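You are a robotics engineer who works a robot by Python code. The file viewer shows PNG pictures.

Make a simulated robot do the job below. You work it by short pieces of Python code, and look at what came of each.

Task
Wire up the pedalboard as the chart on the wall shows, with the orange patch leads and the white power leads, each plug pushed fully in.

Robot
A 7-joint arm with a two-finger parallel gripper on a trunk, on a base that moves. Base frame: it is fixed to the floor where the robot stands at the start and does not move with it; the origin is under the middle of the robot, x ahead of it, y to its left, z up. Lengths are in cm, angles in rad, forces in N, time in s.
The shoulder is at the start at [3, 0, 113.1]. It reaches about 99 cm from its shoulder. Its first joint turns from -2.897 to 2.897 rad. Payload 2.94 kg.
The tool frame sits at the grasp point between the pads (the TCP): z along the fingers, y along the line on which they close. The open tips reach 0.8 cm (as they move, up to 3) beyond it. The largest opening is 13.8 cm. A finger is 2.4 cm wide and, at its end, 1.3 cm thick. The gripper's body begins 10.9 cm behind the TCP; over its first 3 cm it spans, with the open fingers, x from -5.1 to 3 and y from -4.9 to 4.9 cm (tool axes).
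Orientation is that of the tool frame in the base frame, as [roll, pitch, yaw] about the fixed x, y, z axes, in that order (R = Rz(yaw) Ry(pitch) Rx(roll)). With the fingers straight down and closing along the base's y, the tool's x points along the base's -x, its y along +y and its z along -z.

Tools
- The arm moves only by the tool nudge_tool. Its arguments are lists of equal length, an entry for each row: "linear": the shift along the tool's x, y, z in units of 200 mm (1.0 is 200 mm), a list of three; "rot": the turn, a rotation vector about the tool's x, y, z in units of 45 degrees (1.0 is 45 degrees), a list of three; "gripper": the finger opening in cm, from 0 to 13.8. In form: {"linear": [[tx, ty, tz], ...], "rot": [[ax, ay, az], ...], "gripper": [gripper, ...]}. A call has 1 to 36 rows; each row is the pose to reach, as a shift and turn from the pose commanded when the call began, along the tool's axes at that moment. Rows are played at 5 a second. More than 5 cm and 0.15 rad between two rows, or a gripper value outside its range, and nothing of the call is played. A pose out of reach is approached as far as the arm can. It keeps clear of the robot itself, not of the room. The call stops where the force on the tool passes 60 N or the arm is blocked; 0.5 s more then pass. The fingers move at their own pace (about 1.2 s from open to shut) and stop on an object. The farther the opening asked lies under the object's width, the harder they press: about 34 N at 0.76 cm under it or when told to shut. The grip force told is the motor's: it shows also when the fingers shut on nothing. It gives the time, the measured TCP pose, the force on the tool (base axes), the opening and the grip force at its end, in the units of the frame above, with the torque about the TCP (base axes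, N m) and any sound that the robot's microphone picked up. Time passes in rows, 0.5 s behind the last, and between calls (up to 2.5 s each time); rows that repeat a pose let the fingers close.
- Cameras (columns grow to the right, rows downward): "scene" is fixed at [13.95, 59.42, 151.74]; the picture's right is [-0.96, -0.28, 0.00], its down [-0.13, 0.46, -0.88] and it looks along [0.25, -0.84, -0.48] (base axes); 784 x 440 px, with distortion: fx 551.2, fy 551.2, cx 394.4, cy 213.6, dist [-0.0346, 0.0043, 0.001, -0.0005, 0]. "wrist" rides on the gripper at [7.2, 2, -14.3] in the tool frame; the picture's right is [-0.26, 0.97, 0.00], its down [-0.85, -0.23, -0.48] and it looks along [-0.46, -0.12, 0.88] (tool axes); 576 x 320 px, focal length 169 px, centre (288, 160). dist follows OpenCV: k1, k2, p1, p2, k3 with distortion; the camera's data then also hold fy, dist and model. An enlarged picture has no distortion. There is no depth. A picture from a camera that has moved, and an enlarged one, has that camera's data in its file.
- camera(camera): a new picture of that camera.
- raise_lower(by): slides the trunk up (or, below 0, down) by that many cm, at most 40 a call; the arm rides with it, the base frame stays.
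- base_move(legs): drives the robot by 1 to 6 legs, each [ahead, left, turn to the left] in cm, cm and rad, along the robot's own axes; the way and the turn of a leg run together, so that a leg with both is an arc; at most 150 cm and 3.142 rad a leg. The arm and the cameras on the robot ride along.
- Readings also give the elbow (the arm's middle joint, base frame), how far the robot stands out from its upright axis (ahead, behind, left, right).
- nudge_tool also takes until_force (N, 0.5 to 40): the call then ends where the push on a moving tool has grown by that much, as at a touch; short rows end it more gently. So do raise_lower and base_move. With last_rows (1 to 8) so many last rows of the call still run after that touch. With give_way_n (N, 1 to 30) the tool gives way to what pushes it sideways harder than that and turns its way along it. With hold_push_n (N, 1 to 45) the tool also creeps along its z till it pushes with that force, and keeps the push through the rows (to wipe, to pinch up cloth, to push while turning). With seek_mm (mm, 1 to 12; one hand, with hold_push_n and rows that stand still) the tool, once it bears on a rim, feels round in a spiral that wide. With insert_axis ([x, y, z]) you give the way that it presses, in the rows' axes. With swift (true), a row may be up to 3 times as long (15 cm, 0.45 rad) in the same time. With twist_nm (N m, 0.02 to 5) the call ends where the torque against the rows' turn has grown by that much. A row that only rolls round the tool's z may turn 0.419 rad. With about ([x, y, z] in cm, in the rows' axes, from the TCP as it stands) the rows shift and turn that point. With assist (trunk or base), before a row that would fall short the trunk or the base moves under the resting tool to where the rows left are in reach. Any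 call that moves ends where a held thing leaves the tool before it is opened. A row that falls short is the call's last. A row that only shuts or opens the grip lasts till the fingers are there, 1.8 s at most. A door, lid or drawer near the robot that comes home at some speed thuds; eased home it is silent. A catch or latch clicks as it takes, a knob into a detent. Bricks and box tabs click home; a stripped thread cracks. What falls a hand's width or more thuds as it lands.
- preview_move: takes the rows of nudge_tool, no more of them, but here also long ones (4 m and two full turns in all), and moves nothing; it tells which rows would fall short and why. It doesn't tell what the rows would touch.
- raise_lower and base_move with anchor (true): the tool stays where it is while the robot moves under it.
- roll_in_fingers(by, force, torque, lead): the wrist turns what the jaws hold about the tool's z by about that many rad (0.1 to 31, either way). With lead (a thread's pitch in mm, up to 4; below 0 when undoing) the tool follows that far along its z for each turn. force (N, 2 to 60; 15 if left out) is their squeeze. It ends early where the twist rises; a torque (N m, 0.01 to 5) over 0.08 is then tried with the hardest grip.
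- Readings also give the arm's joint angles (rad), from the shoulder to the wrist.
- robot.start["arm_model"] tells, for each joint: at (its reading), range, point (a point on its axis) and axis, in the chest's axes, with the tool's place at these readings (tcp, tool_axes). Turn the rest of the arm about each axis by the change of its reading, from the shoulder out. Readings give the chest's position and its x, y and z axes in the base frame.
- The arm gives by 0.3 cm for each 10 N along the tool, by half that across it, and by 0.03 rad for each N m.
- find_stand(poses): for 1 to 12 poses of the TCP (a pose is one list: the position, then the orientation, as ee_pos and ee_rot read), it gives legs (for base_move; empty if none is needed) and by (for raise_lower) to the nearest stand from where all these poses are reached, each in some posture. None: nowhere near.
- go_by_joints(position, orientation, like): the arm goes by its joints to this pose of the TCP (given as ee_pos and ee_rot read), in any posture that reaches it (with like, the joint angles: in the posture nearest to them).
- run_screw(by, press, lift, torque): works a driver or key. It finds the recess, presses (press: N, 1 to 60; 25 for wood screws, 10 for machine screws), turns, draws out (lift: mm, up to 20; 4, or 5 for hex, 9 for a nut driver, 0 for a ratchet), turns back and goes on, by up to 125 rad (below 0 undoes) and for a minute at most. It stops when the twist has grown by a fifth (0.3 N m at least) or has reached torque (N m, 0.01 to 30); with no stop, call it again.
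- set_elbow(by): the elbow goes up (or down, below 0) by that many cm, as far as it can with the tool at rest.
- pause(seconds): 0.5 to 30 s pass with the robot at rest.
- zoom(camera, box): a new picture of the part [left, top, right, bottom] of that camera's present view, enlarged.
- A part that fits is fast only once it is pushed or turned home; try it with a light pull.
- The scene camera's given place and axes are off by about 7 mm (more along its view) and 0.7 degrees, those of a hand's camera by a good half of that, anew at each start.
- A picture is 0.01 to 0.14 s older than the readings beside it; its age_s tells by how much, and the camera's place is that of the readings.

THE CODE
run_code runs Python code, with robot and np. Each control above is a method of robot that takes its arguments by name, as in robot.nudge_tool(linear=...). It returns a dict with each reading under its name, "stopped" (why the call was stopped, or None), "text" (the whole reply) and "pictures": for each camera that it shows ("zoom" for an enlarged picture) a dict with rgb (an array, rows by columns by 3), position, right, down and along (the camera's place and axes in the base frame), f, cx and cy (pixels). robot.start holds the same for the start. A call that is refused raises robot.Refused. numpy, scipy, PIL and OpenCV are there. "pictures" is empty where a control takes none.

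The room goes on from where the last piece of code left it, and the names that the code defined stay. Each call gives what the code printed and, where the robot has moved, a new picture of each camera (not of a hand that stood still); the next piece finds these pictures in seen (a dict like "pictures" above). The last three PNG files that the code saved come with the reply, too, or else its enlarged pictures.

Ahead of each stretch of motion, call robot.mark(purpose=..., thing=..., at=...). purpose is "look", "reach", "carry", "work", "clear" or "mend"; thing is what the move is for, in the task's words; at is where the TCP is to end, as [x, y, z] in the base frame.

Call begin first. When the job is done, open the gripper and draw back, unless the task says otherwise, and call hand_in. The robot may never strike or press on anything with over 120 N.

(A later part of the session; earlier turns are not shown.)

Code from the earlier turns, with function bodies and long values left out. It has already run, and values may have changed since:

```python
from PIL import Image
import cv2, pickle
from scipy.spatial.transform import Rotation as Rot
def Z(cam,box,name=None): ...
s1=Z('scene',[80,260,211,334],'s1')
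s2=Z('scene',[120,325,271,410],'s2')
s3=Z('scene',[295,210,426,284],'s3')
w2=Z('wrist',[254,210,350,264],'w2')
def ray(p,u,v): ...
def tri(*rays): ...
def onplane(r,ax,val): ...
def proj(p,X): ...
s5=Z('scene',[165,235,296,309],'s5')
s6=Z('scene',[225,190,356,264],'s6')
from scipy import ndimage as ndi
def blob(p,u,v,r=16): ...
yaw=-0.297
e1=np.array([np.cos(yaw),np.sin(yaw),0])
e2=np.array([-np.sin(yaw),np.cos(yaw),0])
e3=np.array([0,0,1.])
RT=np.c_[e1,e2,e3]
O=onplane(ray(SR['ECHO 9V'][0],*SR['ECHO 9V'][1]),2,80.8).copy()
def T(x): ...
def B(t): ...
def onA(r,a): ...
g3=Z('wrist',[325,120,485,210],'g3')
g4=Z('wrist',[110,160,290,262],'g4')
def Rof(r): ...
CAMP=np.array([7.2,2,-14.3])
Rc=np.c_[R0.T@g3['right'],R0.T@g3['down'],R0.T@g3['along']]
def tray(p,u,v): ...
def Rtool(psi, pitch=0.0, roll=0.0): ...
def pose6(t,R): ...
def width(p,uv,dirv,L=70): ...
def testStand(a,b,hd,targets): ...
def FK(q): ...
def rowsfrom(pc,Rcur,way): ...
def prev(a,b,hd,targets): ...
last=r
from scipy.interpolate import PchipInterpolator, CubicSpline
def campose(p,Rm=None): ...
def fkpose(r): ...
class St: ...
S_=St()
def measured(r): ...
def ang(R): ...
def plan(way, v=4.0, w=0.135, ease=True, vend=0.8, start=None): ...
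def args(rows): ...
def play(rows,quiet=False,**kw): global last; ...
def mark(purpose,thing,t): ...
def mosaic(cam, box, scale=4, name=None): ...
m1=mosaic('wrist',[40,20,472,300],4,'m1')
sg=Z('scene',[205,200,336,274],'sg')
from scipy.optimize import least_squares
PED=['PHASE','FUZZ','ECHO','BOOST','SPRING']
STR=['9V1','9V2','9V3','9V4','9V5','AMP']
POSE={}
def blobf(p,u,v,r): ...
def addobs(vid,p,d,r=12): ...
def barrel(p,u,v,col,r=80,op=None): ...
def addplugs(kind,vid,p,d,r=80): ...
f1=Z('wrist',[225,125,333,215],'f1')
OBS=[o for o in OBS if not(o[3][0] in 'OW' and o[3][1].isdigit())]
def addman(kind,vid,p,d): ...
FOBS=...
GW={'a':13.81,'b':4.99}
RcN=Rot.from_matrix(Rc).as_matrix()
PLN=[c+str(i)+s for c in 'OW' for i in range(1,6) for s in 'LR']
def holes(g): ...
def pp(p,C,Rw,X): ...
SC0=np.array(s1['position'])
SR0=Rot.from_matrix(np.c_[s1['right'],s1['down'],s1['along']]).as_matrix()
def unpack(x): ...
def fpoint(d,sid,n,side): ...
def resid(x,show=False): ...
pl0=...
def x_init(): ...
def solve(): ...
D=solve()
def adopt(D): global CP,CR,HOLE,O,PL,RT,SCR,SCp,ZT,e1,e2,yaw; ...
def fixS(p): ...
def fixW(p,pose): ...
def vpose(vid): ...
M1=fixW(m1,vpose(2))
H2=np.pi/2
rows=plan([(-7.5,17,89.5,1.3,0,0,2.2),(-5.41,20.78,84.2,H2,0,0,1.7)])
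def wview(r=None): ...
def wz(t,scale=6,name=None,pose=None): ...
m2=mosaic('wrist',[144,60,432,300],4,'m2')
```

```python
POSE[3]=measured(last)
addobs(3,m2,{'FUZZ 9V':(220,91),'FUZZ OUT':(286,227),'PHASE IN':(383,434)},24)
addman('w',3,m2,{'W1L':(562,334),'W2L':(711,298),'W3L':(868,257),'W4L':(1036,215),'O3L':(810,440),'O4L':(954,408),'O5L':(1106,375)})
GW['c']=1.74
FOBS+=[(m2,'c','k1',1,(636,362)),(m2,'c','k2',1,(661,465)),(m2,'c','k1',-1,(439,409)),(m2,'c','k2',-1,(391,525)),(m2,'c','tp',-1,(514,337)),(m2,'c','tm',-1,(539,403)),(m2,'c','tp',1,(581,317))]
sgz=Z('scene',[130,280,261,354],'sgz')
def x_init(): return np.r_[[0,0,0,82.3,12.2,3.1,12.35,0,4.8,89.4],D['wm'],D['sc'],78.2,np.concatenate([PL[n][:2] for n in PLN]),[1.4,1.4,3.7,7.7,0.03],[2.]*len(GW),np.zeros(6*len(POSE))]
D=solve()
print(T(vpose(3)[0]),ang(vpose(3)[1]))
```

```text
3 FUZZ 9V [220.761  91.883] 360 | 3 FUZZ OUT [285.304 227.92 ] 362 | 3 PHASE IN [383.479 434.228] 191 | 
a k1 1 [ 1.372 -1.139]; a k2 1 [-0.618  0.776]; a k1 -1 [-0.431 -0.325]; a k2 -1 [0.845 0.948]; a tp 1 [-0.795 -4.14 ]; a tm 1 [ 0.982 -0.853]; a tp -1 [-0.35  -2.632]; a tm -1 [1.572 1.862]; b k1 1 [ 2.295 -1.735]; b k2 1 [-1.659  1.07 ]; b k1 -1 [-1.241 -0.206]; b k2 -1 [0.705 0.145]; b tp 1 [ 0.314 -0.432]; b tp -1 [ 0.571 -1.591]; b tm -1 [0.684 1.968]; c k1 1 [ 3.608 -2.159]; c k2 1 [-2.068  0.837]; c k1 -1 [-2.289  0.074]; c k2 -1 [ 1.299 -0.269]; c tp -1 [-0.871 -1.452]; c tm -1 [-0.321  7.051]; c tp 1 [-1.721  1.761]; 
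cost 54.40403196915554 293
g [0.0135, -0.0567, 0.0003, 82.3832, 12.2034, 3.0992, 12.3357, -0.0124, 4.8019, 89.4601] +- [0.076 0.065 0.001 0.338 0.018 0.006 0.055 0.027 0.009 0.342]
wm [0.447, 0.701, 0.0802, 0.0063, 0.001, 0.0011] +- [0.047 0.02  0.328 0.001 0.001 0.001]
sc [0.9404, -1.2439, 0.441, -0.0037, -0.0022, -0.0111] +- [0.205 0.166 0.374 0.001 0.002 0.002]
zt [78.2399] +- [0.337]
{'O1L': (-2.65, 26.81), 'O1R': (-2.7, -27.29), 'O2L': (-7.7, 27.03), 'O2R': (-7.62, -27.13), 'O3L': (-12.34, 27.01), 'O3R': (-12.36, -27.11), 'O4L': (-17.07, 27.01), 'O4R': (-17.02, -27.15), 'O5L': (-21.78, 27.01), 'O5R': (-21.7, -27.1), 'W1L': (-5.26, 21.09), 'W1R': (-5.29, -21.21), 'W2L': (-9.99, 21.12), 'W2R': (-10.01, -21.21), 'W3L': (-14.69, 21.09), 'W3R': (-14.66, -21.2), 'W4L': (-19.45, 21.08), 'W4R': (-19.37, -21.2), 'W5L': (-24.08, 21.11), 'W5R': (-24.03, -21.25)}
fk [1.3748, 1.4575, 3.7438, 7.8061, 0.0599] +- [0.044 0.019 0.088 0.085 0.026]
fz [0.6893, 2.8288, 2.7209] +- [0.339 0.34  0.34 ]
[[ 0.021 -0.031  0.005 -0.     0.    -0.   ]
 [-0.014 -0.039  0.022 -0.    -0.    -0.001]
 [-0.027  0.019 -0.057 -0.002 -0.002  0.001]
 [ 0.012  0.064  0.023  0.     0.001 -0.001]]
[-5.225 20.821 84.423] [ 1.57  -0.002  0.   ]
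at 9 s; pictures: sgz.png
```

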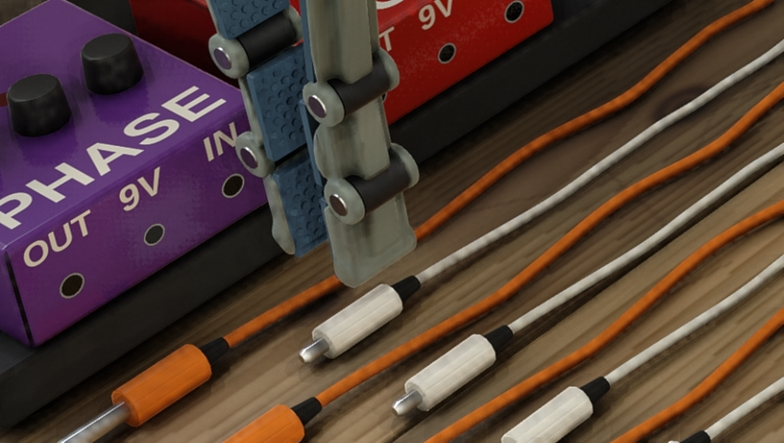

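```python
adopt(D)
SFOBS=[(sgz,3,'c','k2m',1,(317.5,104)),(sgz,3,'c','k1m',1,(337,205)),(sgz,3,'c','k2m',-1,(222,59)),(sgz,3,'c','k1m',-1,(247,158)),(sgz,3,'c','tm',-1,(297,256)),
 (sg,2,'b','k2',1,(365,197)),(sg,2,'b','k1',1,(380,301)),(sg,2,'b','k2',-1,(466,77)),(sg,2,'b','k1',-1,(476,182)),(sg,2,'b','tm',-1,(401,286)),(sg,2,'b','tp',-1,(467,293))]
def unpack(x):
    d={};i=0
    for n,k in [('g',10),('wm',6),('sc',6),('zt',1),('pl',40),('fk',7),('fz',len(GW)),('vp',6*len(POSE))]:
        d[n]=x[i:i+k];i+=k
    return d
def fpoint(d,sid,n,side):
    xk,yk,z1,z2,yp,yk2,xk2=d['fk']; zt=d['fz'][list(GW).index(sid)]; h=GW[sid]/2
    return np.array({'k1':[xk,side*(h+yk),zt-z1],'k2':[xk2,side*(h+yk2),zt-z2],'k1m':[-xk,side*(h+yk),zt-z1],'k2m':[-xk2,side*(h+yk2),zt-z2],'tp':[1.2,side*(h+yp),zt],'tm':[-1.2,side*(h+yp),zt]}[n])
resid0=resid
def resid(x,show=False):
    out=list(resid0(x,show)); d=unpack(x)
    sC=SC0+d['sc'][:3];sR=Rot.from_rotvec(d['sc'][3:]).as_matrix()@SR0
    for p,vid,sid,n,side,uv in SFOBS:
        j=list(POSE).index(vid);e=d['vp'][6*j:6*j+6];tp,tR=POSE[vid]
        X=tp+e[:3]+Rot.from_rotvec(e[3:]).as_matrix()@tR@fpoint(d,sid,n,side)
        e=pp(p,sC,sR,X)-uv; out+=list(e/1.3)
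        if show: print('S',sid,n,side,e,end='; ')
    return np.array(out)
def x_init(): return np.r_[[0,0,0,82.3,12.2,3.1,12.35,0,4.8,89.4],D['wm'],D['sc'],78.2,np.concatenate([PL[n][:2] for n in PLN]),[1.4,1.4,3.7,7.7,0.03,1.4,1.4],[2.]*len(GW),np.zeros(6*len(POSE))]
D=solve(); adopt(D)
print(T(vpose(3)[0]),ang(vpose(3)[1]),PL['W1L'])
```

```text
a k1 1 [-0.585  0.503]; a k2 1 [0.217 0.082]; a k1 -1 [0.287 0.311]; a k2 -1 [0.953 0.359]; a tp 1 [ 0.073 -3.194]; a tm 1 [1.814 0.398]; a tp -1 [-1.443 -1.478]; a tm -1 [0.714 3.148]; b k1 1 [-0.067 -0.436]; b k2 1 [0.055 0.432]; b k1 -1 [0.162 0.101]; b k2 -1 [-0.426  0.09 ]; b tp 1 [0.265 0.371]; b tp -1 [ 0.067 -0.709]; b tm -1 [0.332 3.031]; c k1 1 [ 0.712 -0.798]; c k2 1 [ 0.082 -0.22 ]; c k1 -1 [-0.375  0.223]; c k2 -1 [-0.262 -0.523]; c tp -1 [-1.177 -0.601]; c tm -1 [-0.493  8.103]; c tp 1 [-2.049  2.631]; S c k2m 1 [-0.787  1.868]; S c k1m 1 [-0.001 -0.647]; S c k2m -1 [-0.138 -1.386]; S c k1m -1 [ 0.428 -1.015]; S c tm -1 [2.413 0.679]; S b k2 1 [ 0.239 -1.493]; S b k1 1 [ 1.122 -0.103]; S b k2 -1 [-0.174  1.286]; S b k1 -1 [0.578 0.27 ]; S b tm -1 [0.657 0.209]; S b tp -1 [-0.218  1.36 ]; 
cost 43.93233281445174 315
g [-0.0102, -0.0063, 0.0001, 82.4619, 12.1924, 3.0969, 12.303, -0.0045, 4.7965, 89.5584] +- [0.065 0.057 0.001 0.335 0.016 0.006 0.053 0.027 0.008 0.339]
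wm [0.4541, 0.7123, 0.061, 0.0068, -0.0, 0.0012] +- [0.023 0.017 0.325 0.001 0.001 0.001]
sc [0.8119, -1.3218, 0.3345, -0.0039, -0.004, -0.0107] +- [0.175 0.147 0.359 0.001 0.002 0.001]
zt [78.3011] +- [0.334]
{'O1L': (-2.65, 26.83), 'O1R': (-2.71, -27.23), 'O2L': (-7.71, 27.06), 'O2R': (-7.64, -27.07), 'O3L': (-12.34, 27.04), 'O3R': (-12.37, -27.04), 'O4L': (-17.07, 27.04), 'O4R': (-17.03, -27.07), 'O5L': (-21.77, 27.04), 'O5R': (-21.72, -27.02), 'W1L': (-5.26, 21.12), 'W1R': (-5.3, -21.15), 'W2L': (-9.99, 21.15), 'W2R': (-10.02, -21.15), 'W3L': (-14.69, 21.12), 'W3R': (-14.68, -21.13), 'W4L': (-19.44, 21.12), 'W4R': (-19.39, -21.12), 'W5L': (-24.08, 21.15), 'W5R': (-24.04, -21.17)}
fk [1.3766, 1.3958, 3.709, 7.6806, 0.0558, 1.4998, 1.355] +- [0.018 0.013 0.039 0.039 0.021 0.013 0.02 ]
fz [0.573, 2.7119, 2.6116] +- [0.328 0.329 0.329]
[[ 0.015 -0.022 -0.009  0.     0.001 -0.   ]
 [-0.003 -0.019  0.003 -0.    -0.    -0.   ]
 [-0.027  0.015 -0.041 -0.002 -0.001  0.001]
 [ 0.007  0.037  0.044  0.     0.001 -0.001]]
[-5.214 20.86  84.444] [ 1.57  -0.002  0.   ] [-5.252 21.131 78.901]
at 9 s; pictures: none, as the robot has not moved
```

```python
S_.p,S_.R=vpose(3)
def cur(): return np.r_[T(S_.p),ang(S_.R),S_.g]
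def line(q1,n,q0=None):
    q0=cur() if q0 is None else np.array(q0,float); return [q0+(np.array(q1,float)-q0)*(i+1)/n for i in range(n)]
gq=np.array([-5.25,20.70,81.08,H2,0,0,1.7])
q1=gq.copy();q1[2]+=1.2
r=play(line(q1,3)+line(gq,3,q1),until_force=4)
if r['stopped'] is None:
    c=gq.copy();c[6]=0.3
    r=play([c])
ga=wz([-5.25,20.5,78.9],6,'ga'); gb=Z('scene',[150,305,231,351],'gb')
```

```text
t 11.0 n 6 stop None | cmd [-5.25  20.7   81.08   1.571  0.     0.   ] meas [-5.268 20.605 81.01 ] [ 1.569 -0.    -0.002] | F [ 0.632 -0.011 -0.2  ] M [ 0.057 -0.014  0.02 ] grip 1.74 0.0
    ["joints allow a turn about the tool's z of: [4.887, -2.618]"]
t 11.8 n 1 stop None | cmd [-5.25  20.7   81.08   1.571  0.     0.   ] meas [-5.268 20.605 81.01 ] [ 1.569 -0.    -0.002] | F [-0.06   0.191  0.4  ] M [ 0.045  0.025 -0.02 ] grip 1.18 25.1
    ['mean force: [0.05, -0.1, 0.03]', "joints allow a turn about the tool's z of: [4.887, -2.618]"]
at 12 s; pictures: scene, wrist, ga.png, gb.png
```

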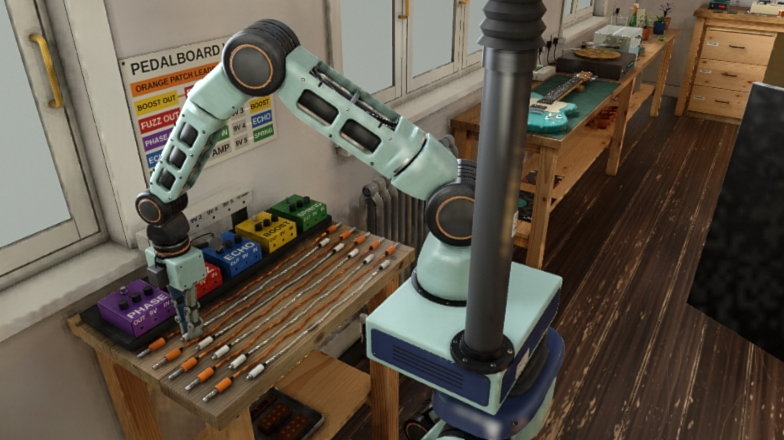

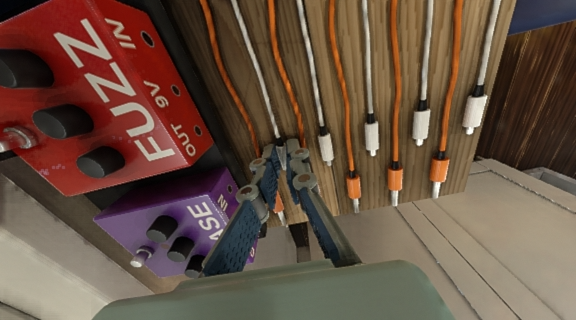

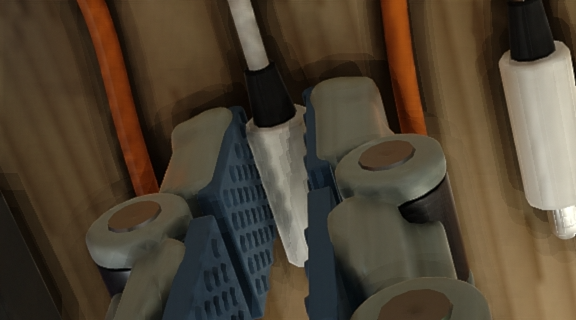

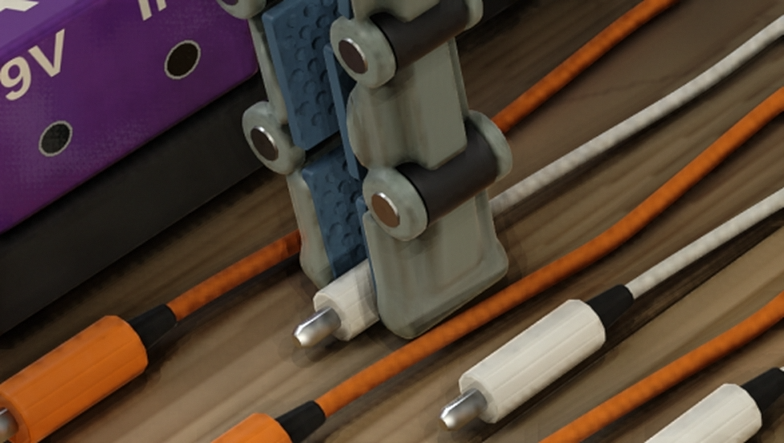

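```python
def hole_detect(p,t,rad):
    # centre of the dark disc near the predicted place of a socket; None if it is hidden
    uv=proj(p,B(t)); th=np.linspace(0,2*np.pi,48,endpoint=False)
    ring=lambda r:proj(p,np.array([B(t+np.array([0,r*np.cos(a),r*np.sin(a)])) for a in th]))
    E=ring(rad)-uv; E1=ring(rad*0.8)-uv; E2=ring(rad*1.14)-uv
    im=cv2.GaussianBlur(p['rgb'].astype(np.float32),(0,0),0.7).sum(2)
    Hh,Ww=im.shape; pxcm=p['f']/((B(t)-p['position'])@p['along']); s=0.45*pxcm
    if not(s<uv[0]<Ww-s and s<uv[1]<Hh-s): return None
    def sc(dx,dy):
        c=uv+np.array([dx,dy])-0.5
        a=ndi.map_coordinates(im,[(c+E1)[:,1],(c+E1)[:,0]],order=1,mode='nearest');b=ndi.map_coordinates(im,[(c+E2)[:,1],(c+E2)[:,0]],order=1,mode='nearest')
        return (b-a)/(b+a+30)
    g=np.arange(-s,s+.1,max(1,s/14)); best=max(((np.percentile(sc(dx,dy),30)+sc(dx,dy).mean(),dx,dy) for dx in g for dy in g))
    c=uv+np.array(best[1:])
    # refine on the edge
    for it in range(2):
        pts=[];ks=np.linspace(0.6,1.3,36)
        for e in E:
            q=c+ks[:,None]*e-0.5; v=ndi.map_coordinates(im,[q[:,1],q[:,0]],order=1,mode='nearest'); dv=np.gradient(v); j=dv.argmax(); pts.append(c+ks[j]*e)
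        pts=np.array(pts)
        sol=least_squares(lambda x:((pts-x[:2]-x[2]*E)*E).sum(1)/np.linalg.norm(E,axis=1),[c[0],c[1],1.],loss='soft_l1',f_scale=0.4); c=sol.x[:2]
    q=sc(*(c-uv))
    return c,float(np.percentile(q,15)),float(sol.x[2]),float(np.median(np.abs(sol.fun))),(c-uv)/pxcm
def hrad(n): return 0.29 if '9V' in n else 0.33
USED=set()
def refine(names=None,maxn=6,verbose=True,prior=None):
    pose=prior or measured(last); base=fixW(dict(f=168.8,cx=288.,cy=160.),pose); obs=[]
    cand=[]
    for n in (names or HOLE):
        if n in USED: continue
        X=B(HOLE[n]); dep=(X-base['position'])@base['along']; uv=proj(base,X)
        d=X-base['position']; d/=np.linalg.norm(d)
        if dep>3 and 8<uv[0]<568 and 8<uv[1]<258 and d@e1>0.15: cand.append((np.linalg.norm(X-pose[0]),n))
    for _,n in sorted(cand):
        p=wz(HOLE[n],6,pose=pose); h=hole_detect(p,HOLE[n],hrad(n))
        ok=h is not None and h[1]>0.12 and 0.85<h[2]<1.15 and h[3]<0.6
        if verbose and h is not None: print('  ',n,'ok' if ok else 'no',np.round(h[1:4],2),h[4])
        if ok: obs.append((p,n,h[0]))
        if len(obs)>=maxn: break
    def res(e):
        tR=Rot.from_rotvec(e[3:]).as_matrix()@pose[1];C=pose[0]+e[:3]+tR@CP;Rw=tR@CR
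        o=list(e[:3]/0.09)+list(e[3:]/0.0018)
        for p,n,uv in obs: o+=list((pp(p,C,Rw,B(HOLE[n]))-uv)/0.7)
        return np.array(o)
    s=least_squares(res,np.zeros(6),loss='soft_l1',f_scale=2)
    out=(pose[0]+s.x[:3],Rot.from_rotvec(s.x[3:]).as_matrix()@pose[1])
    sd=np.sqrt(np.diag(RT.T@np.linalg.inv(s.jac.T@s.jac)[:3,:3]@RT))
    print('refined',T(out[0]),ang(out[1]),'shift',s.x[:3]@RT,'n',len(obs),'res',np.round(np.abs(s.fun[6:]).max() if obs else 0,1),'sd',sd)
    return out,obs
ps_,ob_=refine()
def toolray(p,u,v):
    d=CR@np.array([(u-p['cx'])/p['f'],(v-p['cy'])/p['f'],1]); return CP,d/np.linalg.norm(d)
zp=T(ps_[0])[2]-(ZT+0.6); print('zp',zp)
print('boot end',onplane(toolray(ga,260,68),2,zp),onplane(toolray(ga,260,68),1,0))
def totool(X,pose): return pose[1].T@(X-pose[0])
print('tip',totool(onplane(ray(fixS(gb),303,336),2,ZT+0.6),ps_),'shoulder',totool(onplane(ray(fixS(gb),332,317),2,ZT+0.6),ps_))
```

```text
PHASE IN ok [0.48 1.12 0.22] [-0.128 -0.038]
   PHASE 9V no [0.   0.86 0.98] [ 0.282 -0.114]
   FUZZ OUT ok [0.45 1.13 0.21] [-0.118 -0.031]
   PHASE OUT no [0.   0.81 1.44] [-0.213  0.114]
   FUZZ 9V ok [0.51 1.13 0.36] [-0.101 -0.024]
   FUZZ IN ok [0.6  1.12 0.35] [-0.095  0.   ]
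refined [-5.4   20.649 81.062] [ 1.57  -0.001 -0.002] shift [-0.133  0.044  0.052] n 4 res 0.7 sd [0.012 0.008 0.018]
zp 2.160460808548507
boot end [1.929 0.013 2.16 ] [1.9   0.    2.242]
tip [-2.611  0.034  2.158] shoulder [-1.901  0.051  2.158]
at 12 s; pictures: 082_zoom.png, 083_zoom.png, 084_zoom.png
```

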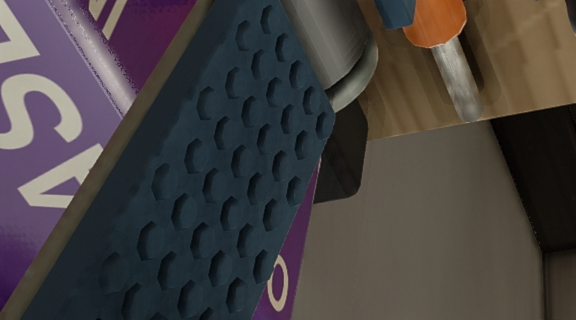

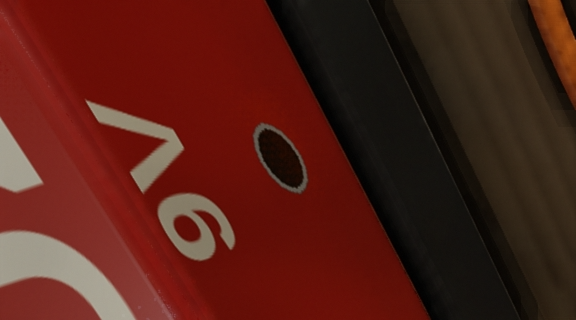

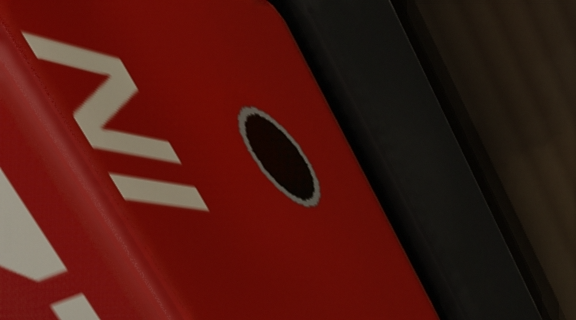

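```python
def hrad(n): return 0.327 if '9V' in n else 0.371
S_.p,S_.R=ps_
ZP=2.16; XS=1.9
h=HOLE['ECHO 9V']; tq=[h[0]-XS-0.9-0.9,h[1],h[2]+ZP,0,0,0,0.3]
mark('carry','white power lead to ECHO 9V',[h[0]-XS,h[1],h[2]+ZP])
rows=plan([(-5.6,20.3,83.5,H2-0.03,0,0,0.3),(-8.5,12,86,0.9,0,0,0.3),(-8.5,2.5,85.3,0.15,0,0,0.3),(-6,0.1,tq[2],0,0,0,0.3),tq],v=3.5)
print(rows)
r=play(rows)
ps_,ob_=refine()
def sz(t,w=131,name=None):
    base=fixS(dict(f=551.2,cx=394.4,cy=213.6)); uv=proj(base,B(t)); h_=w*440/784
    x0=float(np.clip(uv[0]-w/2,0,784-w));y0=float(np.clip(uv[1]-h_/2,0,440-h_))
    return fixS(Z('scene',[x0,y0,x0+w,y0+h_],name))
pa=sz(h+[-2,0,0],80,'pa'); pb=wz(h+[-3,0,0],4,'pb',pose=ps_)
```

```text
[[-5.524 20.444 82.95   1.553 -0.    -0.     0.3  ]
 [-6.267 18.983 84.612  1.437  0.     0.     0.3  ]
 [-7.045 17.288 85.273  1.307  0.     0.     0.3  ]
 [-7.715 15.588 85.667  1.177  0.     0.     0.3  ]
 [-8.233 13.892 85.902  1.046  0.     0.     0.3  ]
 [-8.496 12.208 85.999  0.916  0.     0.     0.3  ]
 [-8.5   10.57  85.983  0.786  0.     0.     0.3  ]
 [-8.5    8.987 85.923  0.656  0.     0.     0.3  ]
 [-8.5    7.412 85.82   0.525  0.     0.     0.3  ]
 [-8.5    5.8   85.676  0.395  0.     0.     0.3  ]
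 [-8.5    4.101 85.493  0.265  0.     0.     0.3  ]
 [-8.461  2.269 85.261  0.134  0.     0.     0.3  ]
 [-6.845  0.425 84.719  0.017  0.     0.     0.3  ]
 [-4.891  0.026 84.622  0.     0.     0.     0.3  ]
 [-3.7    0.    84.622  0.     0.     0.     0.3  ]]
t 15.1 n 15 stop None | cmd [-3.7    0.    84.622  0.     0.     0.   ] meas [-3.705 -0.132 84.23 ] [ 0.    -0.    -0.002] | F [ 0.221 -0.035 -0.6  ] M [0.016 0.016 0.   ] grip 1.18 25.4
    ["joints allow a turn about the tool's z of: [3.84, -3.84]"]
   ECHO 9V no [-0.01  1.05  1.62] [-0.348 -0.062]
   ECHO IN no [-0.04  1.    1.19] [0.324 0.439]
   ECHO OUT ok [0.4  0.91 0.49] [-0.102 -0.083]
   BOOST OUT ok [0.66 0.98 0.3 ] [-0.018 -0.119]
   FUZZ IN ok [0.7  0.97 0.26] [-0.204 -0.057]
   BOOST 9V ok [0.55 0.97 0.21] [ 0.013 -0.12 ]
   FUZZ 9V ok [0.61 0.97 0.33] [-0.242 -0.044]
   BOOST IN ok [0.49 0.98 0.33] [ 0.03 -0.13]
refined [-3.729 -0.043 84.446] [ 0.002  0.    -0.001] shift [-0.024  0.088  0.216] n 6 res 1.7 sd [0.01  0.015 0.013]
at 16 s; pictures: scene, wrist, pa.png, pb.png
```

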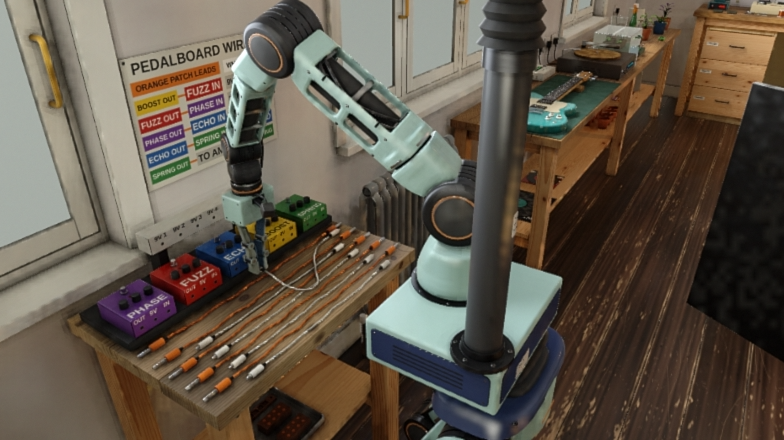

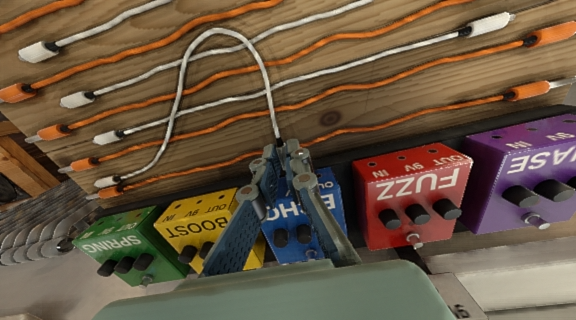

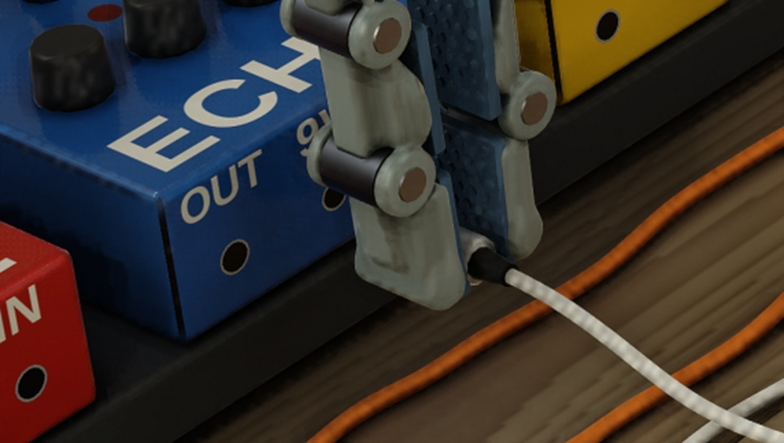

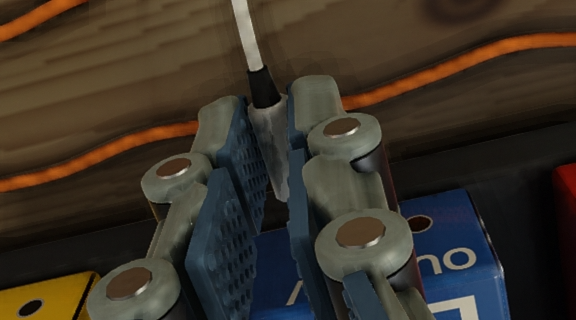

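```python
GW['w']=1.18; D['fz']=np.r_[D['fz'],2.57]
for n,side,uv in [('k2',1,(388,35.5)),('k1',1,(413,184)),('k1',-1,(536,107))]:
    X=ps_[0]+ps_[1]@fpoint(D,'w',n,side); print(n,side,proj(pa,X)-uv)
print('hole',hole_detect(pa,HOLE['ECHO OUT'],0.37))
print('boot wrist',onplane(toolray(pb,257.5,70),2,ZP),onplane(toolray(pb,257.5,70),1,0))
Xb,err=tri(ray(pb,257.5,70),ray(pa,510,274)); print('boot tri',totool(Xb,ps_),err)
for n,side,uv in [('k2',1,(360,232)),('k1',1,(341,126)),('k1',-1,(174,168)),('k2',-1,(129,284))]:
    X=ps_[0]+ps_[1]@fpoint(D,'w',n,side); print(n,side,proj(pb,X)-uv)
Image.fromarray(np.zeros((8,8,3),np.uint8)).save('none.png')
```

```text
k2 1 [-1.437  2.629]
k1 1 [-0.313  2.244]
k1 -1 [ 2.519 -0.032]
hole (array([234.929, 257.113]), 0.692960262298584, 0.9829069257684656, 0.18963630779556934, array([-0.006,  0.013]))
boot wrist [1.909 0.012 2.16 ] [1.883 0.    2.232]
boot tri [1.908 0.004 2.179] [0.0073565255625221695, 0.007356525562539294]
k2 1 [ 4.468 -2.073]
k1 1 [ 3.107 -0.879]
k1 -1 [-3.886 -0.729]
k2 -1 [-3.623 -1.348]
at 16 s; pictures: none.png
```

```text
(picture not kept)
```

```python
S_.p,S_.R=ps_; ZP=2.17
mark('work','white plug into ECHO 9V',[h[0]-XS,h[1],h[2]+ZP])
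z=h[2]+ZP
rows=[np.array([a,h[1],z,0,0,0,0.3]) for a in (-3.35,-3.0,-2.75,-2.5,-2.25,-2.05,-1.9,-1.75,-1.6)]
r=play(rows,until_force=8)
ps_,ob_=refine(verbose=False)
pa=sz(h+[-2,0,0],80,'pa'); pb=wz(h+[-3,0,0],4,'pb',pose=ps_)
```

```text
t 18.8 n 9 stop stopped in row 9: the force on the tool changed by as much as was asked; the commanded pose now lies on the row's line, as far along as the tool got | cmd [-1.6    0.    84.632  0.     0.     0.   ] meas [-1.959 -0.117 84.63 ] [-0.001  0.001  0.005] | F [ 3.543  0.066 -0.1  ] M [ 0.011 -0.101 -0.02 ] grip 1.18 25.4
    ["joints allow a turn about the tool's z of: [3.84, -3.665]", "stopped in row 9: the force on the tool changed by as much as was asked; the commanded pose now lies on the row's line, as far along as the tool got"]
refined [-2.053 -0.021 84.66 ] [-0.001  0.001  0.004] shift [-0.094  0.096  0.03 ] n 6 res 0.4 sd [0.009 0.011 0.011]
at 19 s; pictures: scene, wrist, pa.png, pb.png
```

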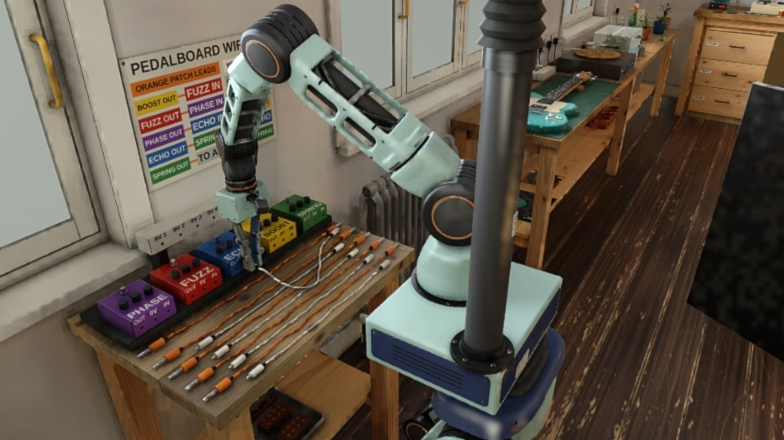

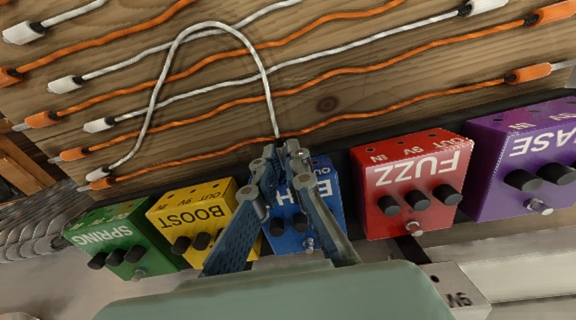

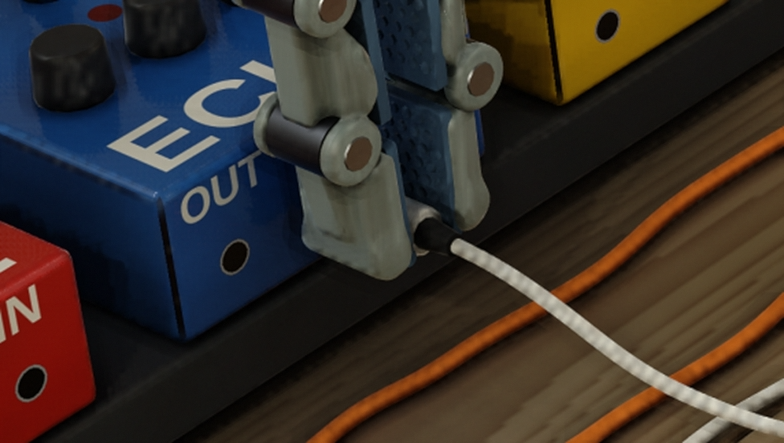

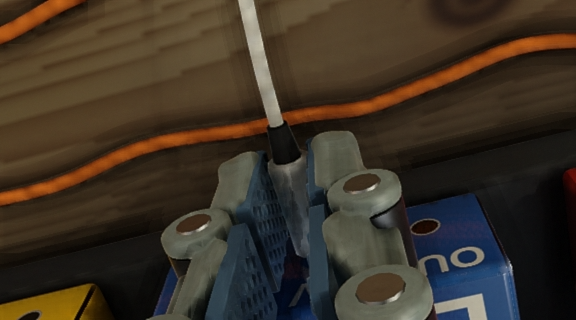

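```python
Xb,err=tri(ray(pb,278,125.5),ray(pa,455,245)); print('boot',T(Xb),totool(Xb,ps_),err)
S_.p,S_.R=ps_
q=cur()
rows=[q+np.array([d,0,0,0,0,0,0]) for d in (0.15,0.3,0.42,0.42,0.42)]
r=play(rows)
ps_,ob_=refine(verbose=False)
pa=sz(h+[-2,0,0],80,'pa'); pb=wz(h+[-3,0,0],6,'pb',pose=ps_)
```

```text
boot [-3.971  0.017 82.499] [1.921 0.026 2.16 ] [0.0028446058403075003, 0.0028446058402900824]
t 19.9 n 5 stop None | cmd [-1.633 -0.021 84.66  -0.001  0.001  0.004] meas [-1.943 -0.102 84.66 ] [-0.002 -0.009  0.003] | F [-4.715 -2.007 -1.2  ] M [-0.051  0.162 -0.06 ] grip 1.18 24.9
    ['mean force: [-5.55, -0.55, -1.41]', "joints allow a turn about the tool's z of: [3.84, -3.665]"]
refined [-2.026 -0.009 84.685] [-0.003 -0.009  0.003] shift [-0.084  0.092  0.025] n 6 res 1.0 sd [0.009 0.011 0.011]
at 20 s; pictures: scene, wrist, pa.png, pb.png
```

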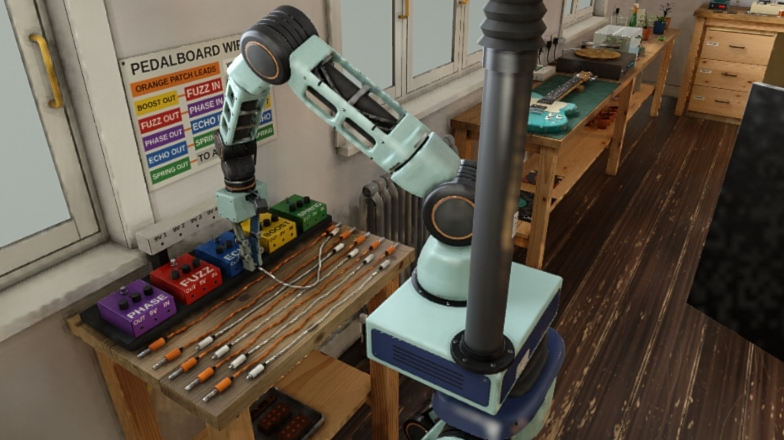

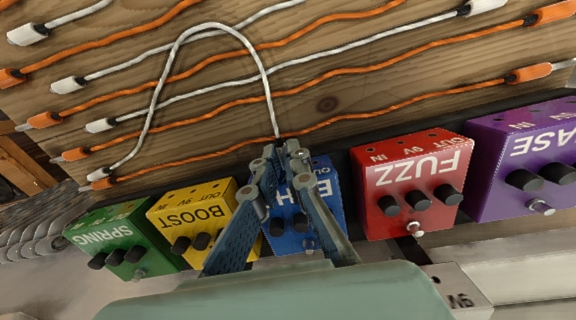

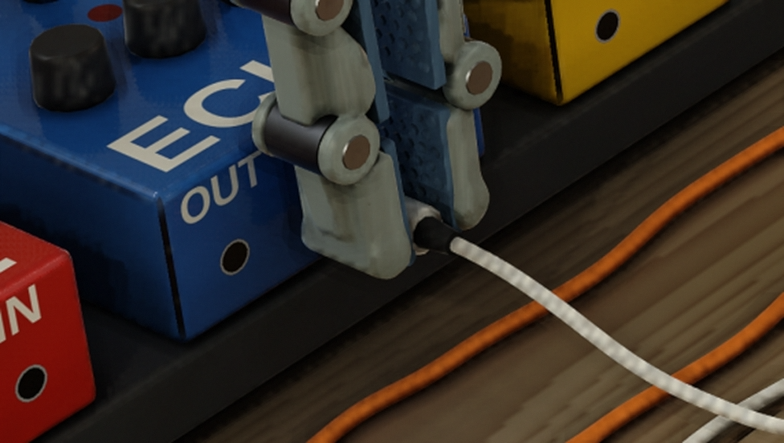

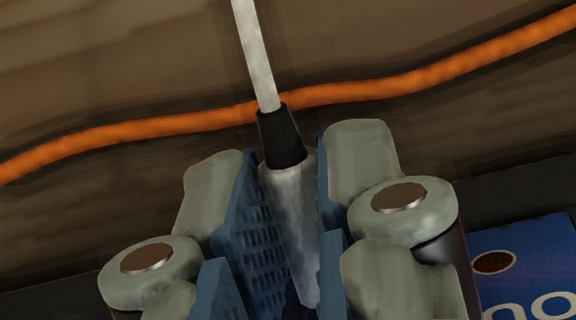

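```python
q=cur()
rows=[q+np.array([d,0,0,0,0,0,0]) for d in (0.25,0.5,0.5,0.5)]
r=play(rows)
pa2=sz(h+[-2,0,0],80,'pa'); 
ps_,ob_=refine(verbose=False,maxn=4)
pb=wz(h+[-3,0,0],6,'pb',pose=ps_)
```

```text
t 20.8 n 4 stop None | cmd [-1.133 -0.021 84.66  -0.001  0.001  0.004] meas [-1.744 -0.102 84.64 ] [-0.004 -0.015  0.003] | F [-11.265  -2.18    0.4  ] M [-0.034  0.209 -0.04 ] grip 1.18 24.6
    ['mean force: [-11.55, 1.21, -0.15]', "joints allow a turn about the tool's z of: [3.84, -3.665]", 'heard: snap']
refined [-1.779 -0.004 84.695] [-0.003 -0.015  0.003] shift [-0.035  0.098  0.055] n 4 res 0.3 sd [0.011 0.012 0.016]
at 21 s; pictures: scene, wrist, pa.png, pb.png
```

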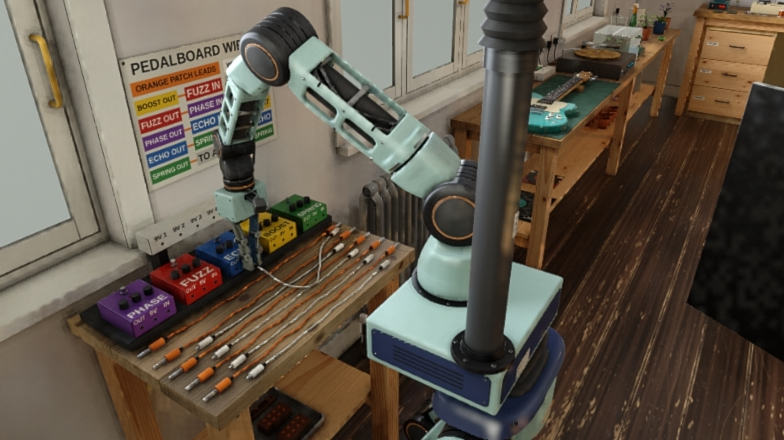

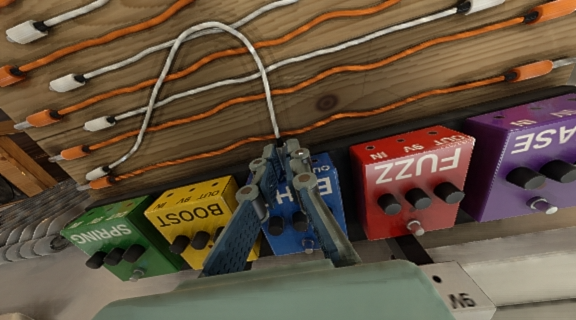

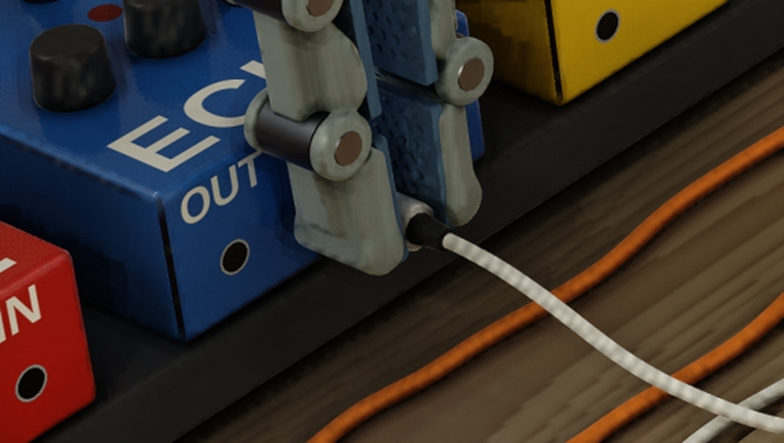

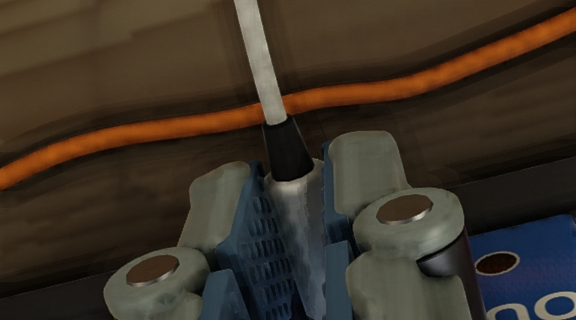

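```python
Xb,err=tri(ray(pb,278,121),ray(pa2,445,239)); print('boot',T(Xb),totool(Xb,ps_),err)
q=cur()
rows=[q+np.array([d,0,0,0,0,0,0]) for d in (-0.45,-0.85,-0.85,-0.85)]
r=play(rows)
ps_,ob_=refine(verbose=False,maxn=4)
USED.add('ECHO 9V')
pa=sz([-4,-21,78.9],80,'pa'); pb=wz([-4,-21,78.9],6,'pb',pose=ps_)
```

```text
boot [-3.75   0.054 82.607] [1.94  0.046 2.118] [0.029165289055670212, 0.02916528905563945]
t 21.7 n 4 stop None | cmd [-1.983 -0.021 84.66  -0.001  0.001  0.004] meas [-1.788 -0.095 84.6  ] [-0.002  0.002  0.002] | F [ 3.405 -2.493 -4.3  ] M [-0.06  -0.008 -0.04 ] grip 1.18 25.4
    ['mean force: [2.6, -3.56, -3.41]', "joints allow a turn about the tool's z of: [3.84, -3.665]"]
refined [-1.818 -0.008 84.658] [-0.002  0.002  0.002] shift [-0.031  0.087  0.058] n 4 res 0.4 sd [0.011 0.012 0.015]
at 22 s; pictures: scene, wrist, pa.png, pb.png
```

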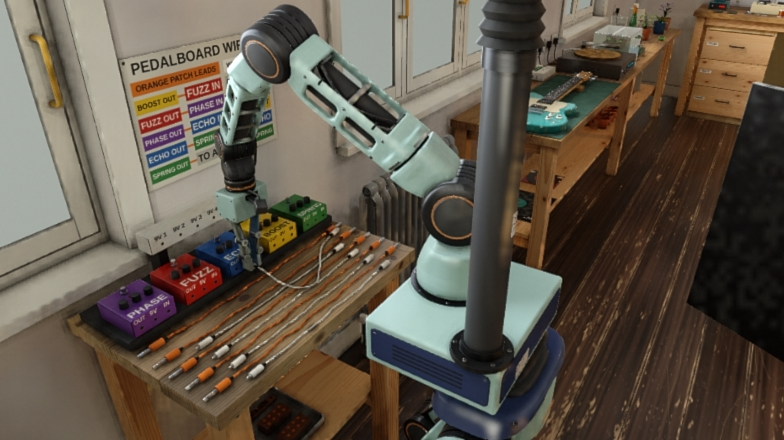

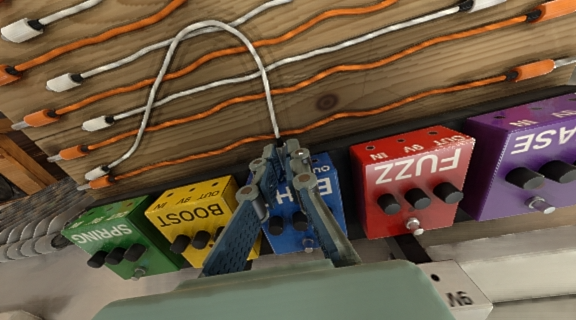

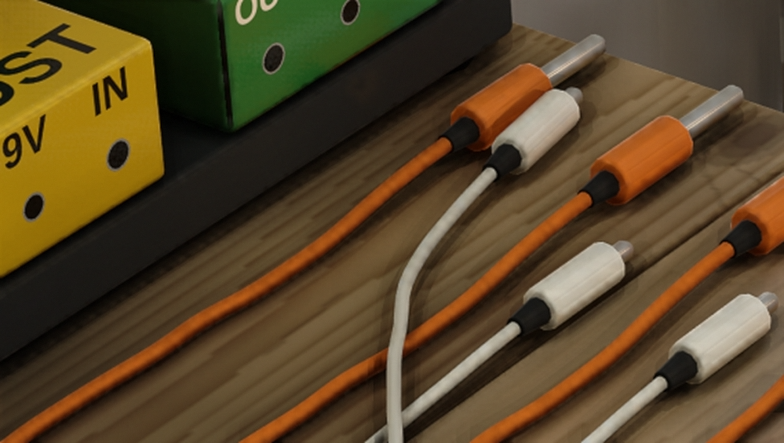

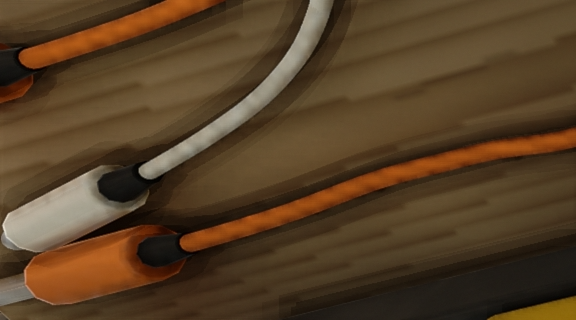

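```python
def curve3d(pA,ptsA,pB,ptsB):
    ptsB=np.array(ptsB,float); s=np.r_[0,np.cumsum(np.linalg.norm(np.diff(ptsB,axis=0),axis=1))]
    f=CubicSpline(s,ptsB) if len(s)>2 else (lambda t: ptsB[0]+np.outer(t/s[-1],ptsB[1]-ptsB[0]))
    cand=f(np.linspace(-0.05*s[-1],1.05*s[-1],300)); out=[]
    for a in ptsA:
        ra=ray(pA,*a); best=min((tri(ra,ray(pB,*b)) for b in cand),key=lambda x:x[1][0]); out.append(np.r_[T(best[0]),best[1][0]])
    return np.array(out)
print('white boot end',T(tri(ray(pa,491,172),ray(pb,145,172))[0]))
print('white centre',T(tri(ray(pa,537,131),ray(pb,73,207))[0]))
print('white tip',T(onplane(ray(pa,577,94),2,ZT+0.6)))
print('O1R centre',T(tri(ray(pa,502,105),ray(pb,105,264))[0]),'boot end',T(tri(ray(pa,447,143),ray(pb,186,243))[0]))
print(curve3d(pa,[(465,198),(440,228),(418,259),(405,288),(398,330)],pb,[(145,172),(190,146),(230,120),(265,92),(295,57),(320,5)]))
print('O1 cable',np.array([T(onplane(ray(pa,*uv),2,ZT+0.3)) for uv in [(400,178),(350,221),(300,258),(200,320)]]))
print('O2 cable',np.array([T(onplane(ray(pa,*uv),2,ZT+0.3)) for uv in [(585,199),(540,232),(500,268),(450,312),(400,350),(300,405)]]))
```

```text
white boot end [ -4.555 -24.395  78.909]
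white centre [ -4.203 -26.791  78.893]
white tip [ -3.861 -28.968  78.901]
O1R centre [ -2.684 -27.174  79.024] boot end [ -2.674 -24.845  78.985]
[[ -4.84  -22.955  78.91    0.002]
 [ -5.19  -21.492  78.844   0.003]
 [ -5.688 -19.994  78.825   0.002]
 [ -6.34  -18.689  78.835   0.001]
 [ -7.148 -17.551  78.604   0.165]]
O1 cable [[ -2.363 -23.219  78.601]
 [ -2.696 -20.777  78.601]
 [ -2.822 -18.629  78.601]
 [ -2.677 -14.913  78.601]]
O2 cable [[ -7.206 -25.047  78.601]
 [ -7.263 -23.066  78.601]
 [ -7.523 -21.08   78.601]
 [ -7.809 -18.697  78.601]
 [ -7.904 -16.595  78.601]
 [ -7.459 -13.263  78.601]]
at 22 s; pictures: none, as the robot has not moved
```

```python
def release_rows(g):
    q=cur(); q[6]=g; return [q]
mark('mend','white power lead',[-4.85,-23.0,81.1])
q=release_rows(1.8)[0]
way=[(q[0]-0.4,q[1],q[2]+2.5,0,0,0,1.8),(-5.5,-6,89,-0.4,0,0,1.6),(-5.2,-19,87.5,-1.2,0,0,1.3),(-4.85,-23.0,83.8,-1.37,0,0,1.25)]
rows=[q]+list(plan(way,start=q))
r=play(rows)
ps_,ob_=refine(verbose=False,maxn=4)
pb=wz([-4.8,-23,78.9],4,'pb',pose=ps_); pa=sz([-2,0,82],80,'pa')
```

```text
t 25.8 n 14 stop None | cmd [ -4.85 -23.    83.8   -1.37   0.     0.  ] meas [ -4.929 -22.74   83.93 ] [-1.367 -0.004 -0.005] | F [-0.352 -0.215 -0.2  ] M [ 0.019  0.006 -0.02 ] grip 1.29 0.1
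    ["joints allow a turn about the tool's z of: [2.793, -4.538]"]
refined [ -4.929 -22.74   83.93 ] [-1.367 -0.004 -0.005] shift [0. 0. 0.] n 0 res 0 sd [0.09 0.09 0.09]
at 26 s; pictures: scene, wrist, pb.png, pa.png
```

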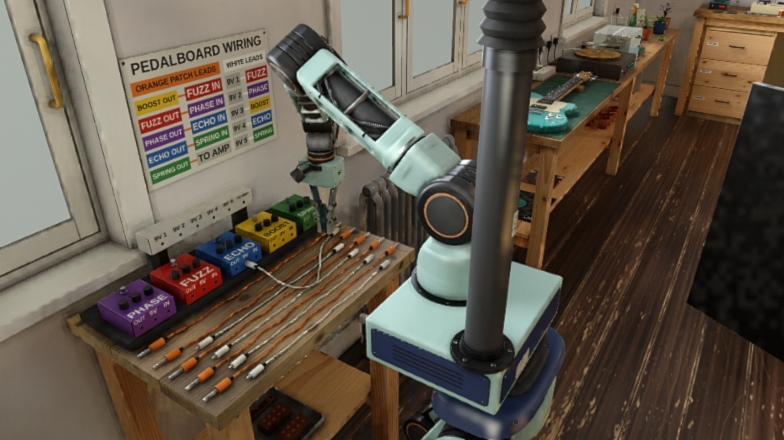

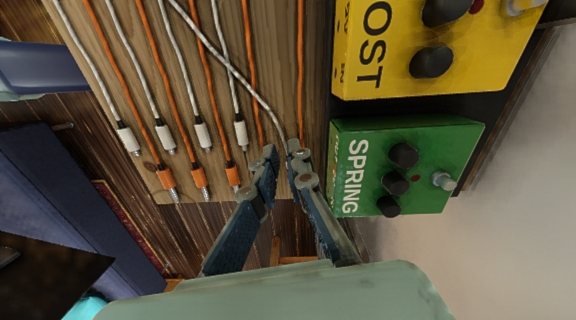

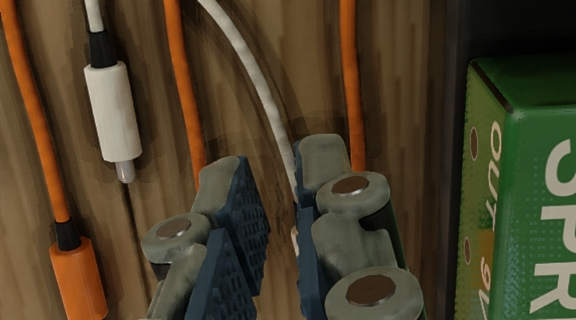

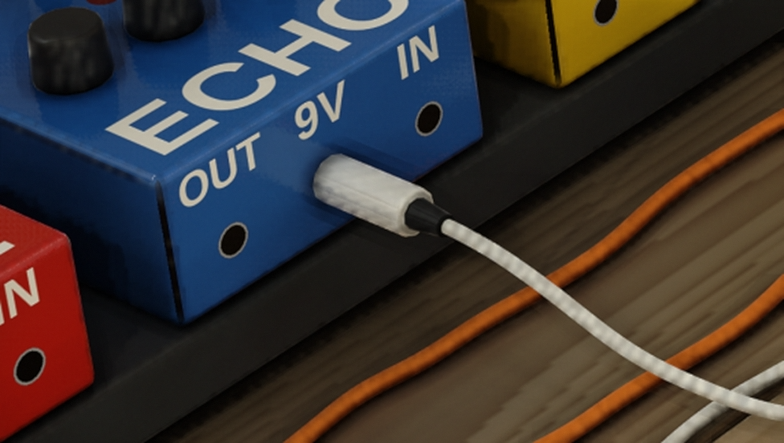

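```python
for t in [PL['W2R'],(-5.688,-19.994,78.825),(-6.34,-18.689,78.835),(-5.19,-21.492,78.844)]: print(t,proj(pb,B(t)))
print('W2R seen at',T(onplane(ray(pb,112,113),2,ZT+0.6)))
print('cable',[T(onplane(ray(pb,*uv),2,78.83)) for uv in [(243,52),(268,110),(288,170)]])
pa=sz([-4.8,-23,81],80,'pa')
```

```text
[-10.009 -21.14   78.901] [112.477 113.163]
(-5.688, -19.994, 78.825) [252.305  66.275]
(-6.34, -18.689, 78.835) [224.767  22.01 ]
(-5.19, -21.492, 78.844) [273.563 114.671]
W2R seen at [-10.022 -21.134  78.901]
cable [array([ -5.915, -19.563,  78.83 ]), array([ -5.346, -21.341,  78.83 ]), array([ -4.887, -23.334,  78.83 ])]
at 26 s; pictures: pa.png
```

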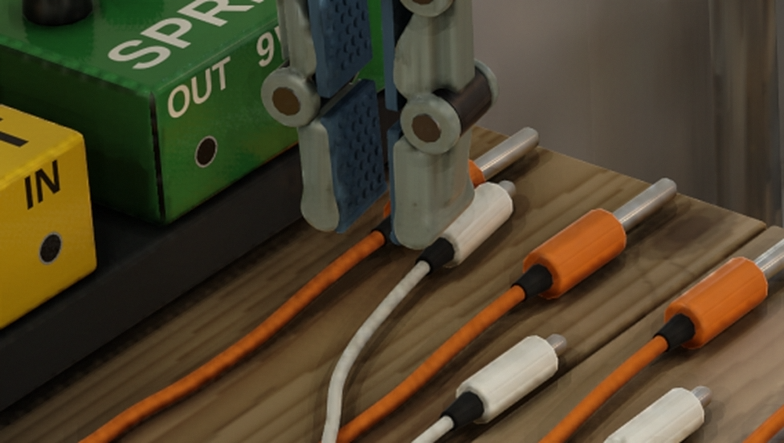

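```python
S_.p,S_.R=ps_
gq=np.array([-4.92,-22.9,81.05,-1.37,0,0,1.25])
r=play(line(gq,4),until_force=4)
if r['stopped'] is None:
    c=gq.copy();c[6]=0.0
    e=np.array([-5.15,-18.2,81.1,-1.5,0,0,0.0])
    r=play([c]+list(plan([e],v=1.5,start=c)))
pa=sz([-4.8,-22,79.5],80,'pa'); pb=wz([-4.8,-19,78.9],4,'pb')
```

```text
t 27.4 n 4 stop None | cmd [ -4.92 -22.9   81.05  -1.37   0.     0.  ] meas [ -4.828 -22.928  81.02 ] [-1.374  0.004 -0.001] | F [0.387 0.436 0.1  ] M [ 0.016 -0.016 -0.05 ] grip 1.29 0.1
    ["joints allow a turn about the tool's z of: [2.793, -4.538]"]
t 29.3 n 5 stop None | cmd [ -5.15 -18.2   81.1   -1.5    0.     0.  ] meas [ -5.113 -18.489  80.93 ] [-1.504  0.003  0.004] | F [-0.041 -0.537  0.7  ] M [ 0.025 -0.013  0.01 ] grip 0.28 33.4
    ["joints allow a turn about the tool's z of: [2.618, -4.887]"]
at 30 s; pictures: scene, wrist, pa.png, pb.png
```

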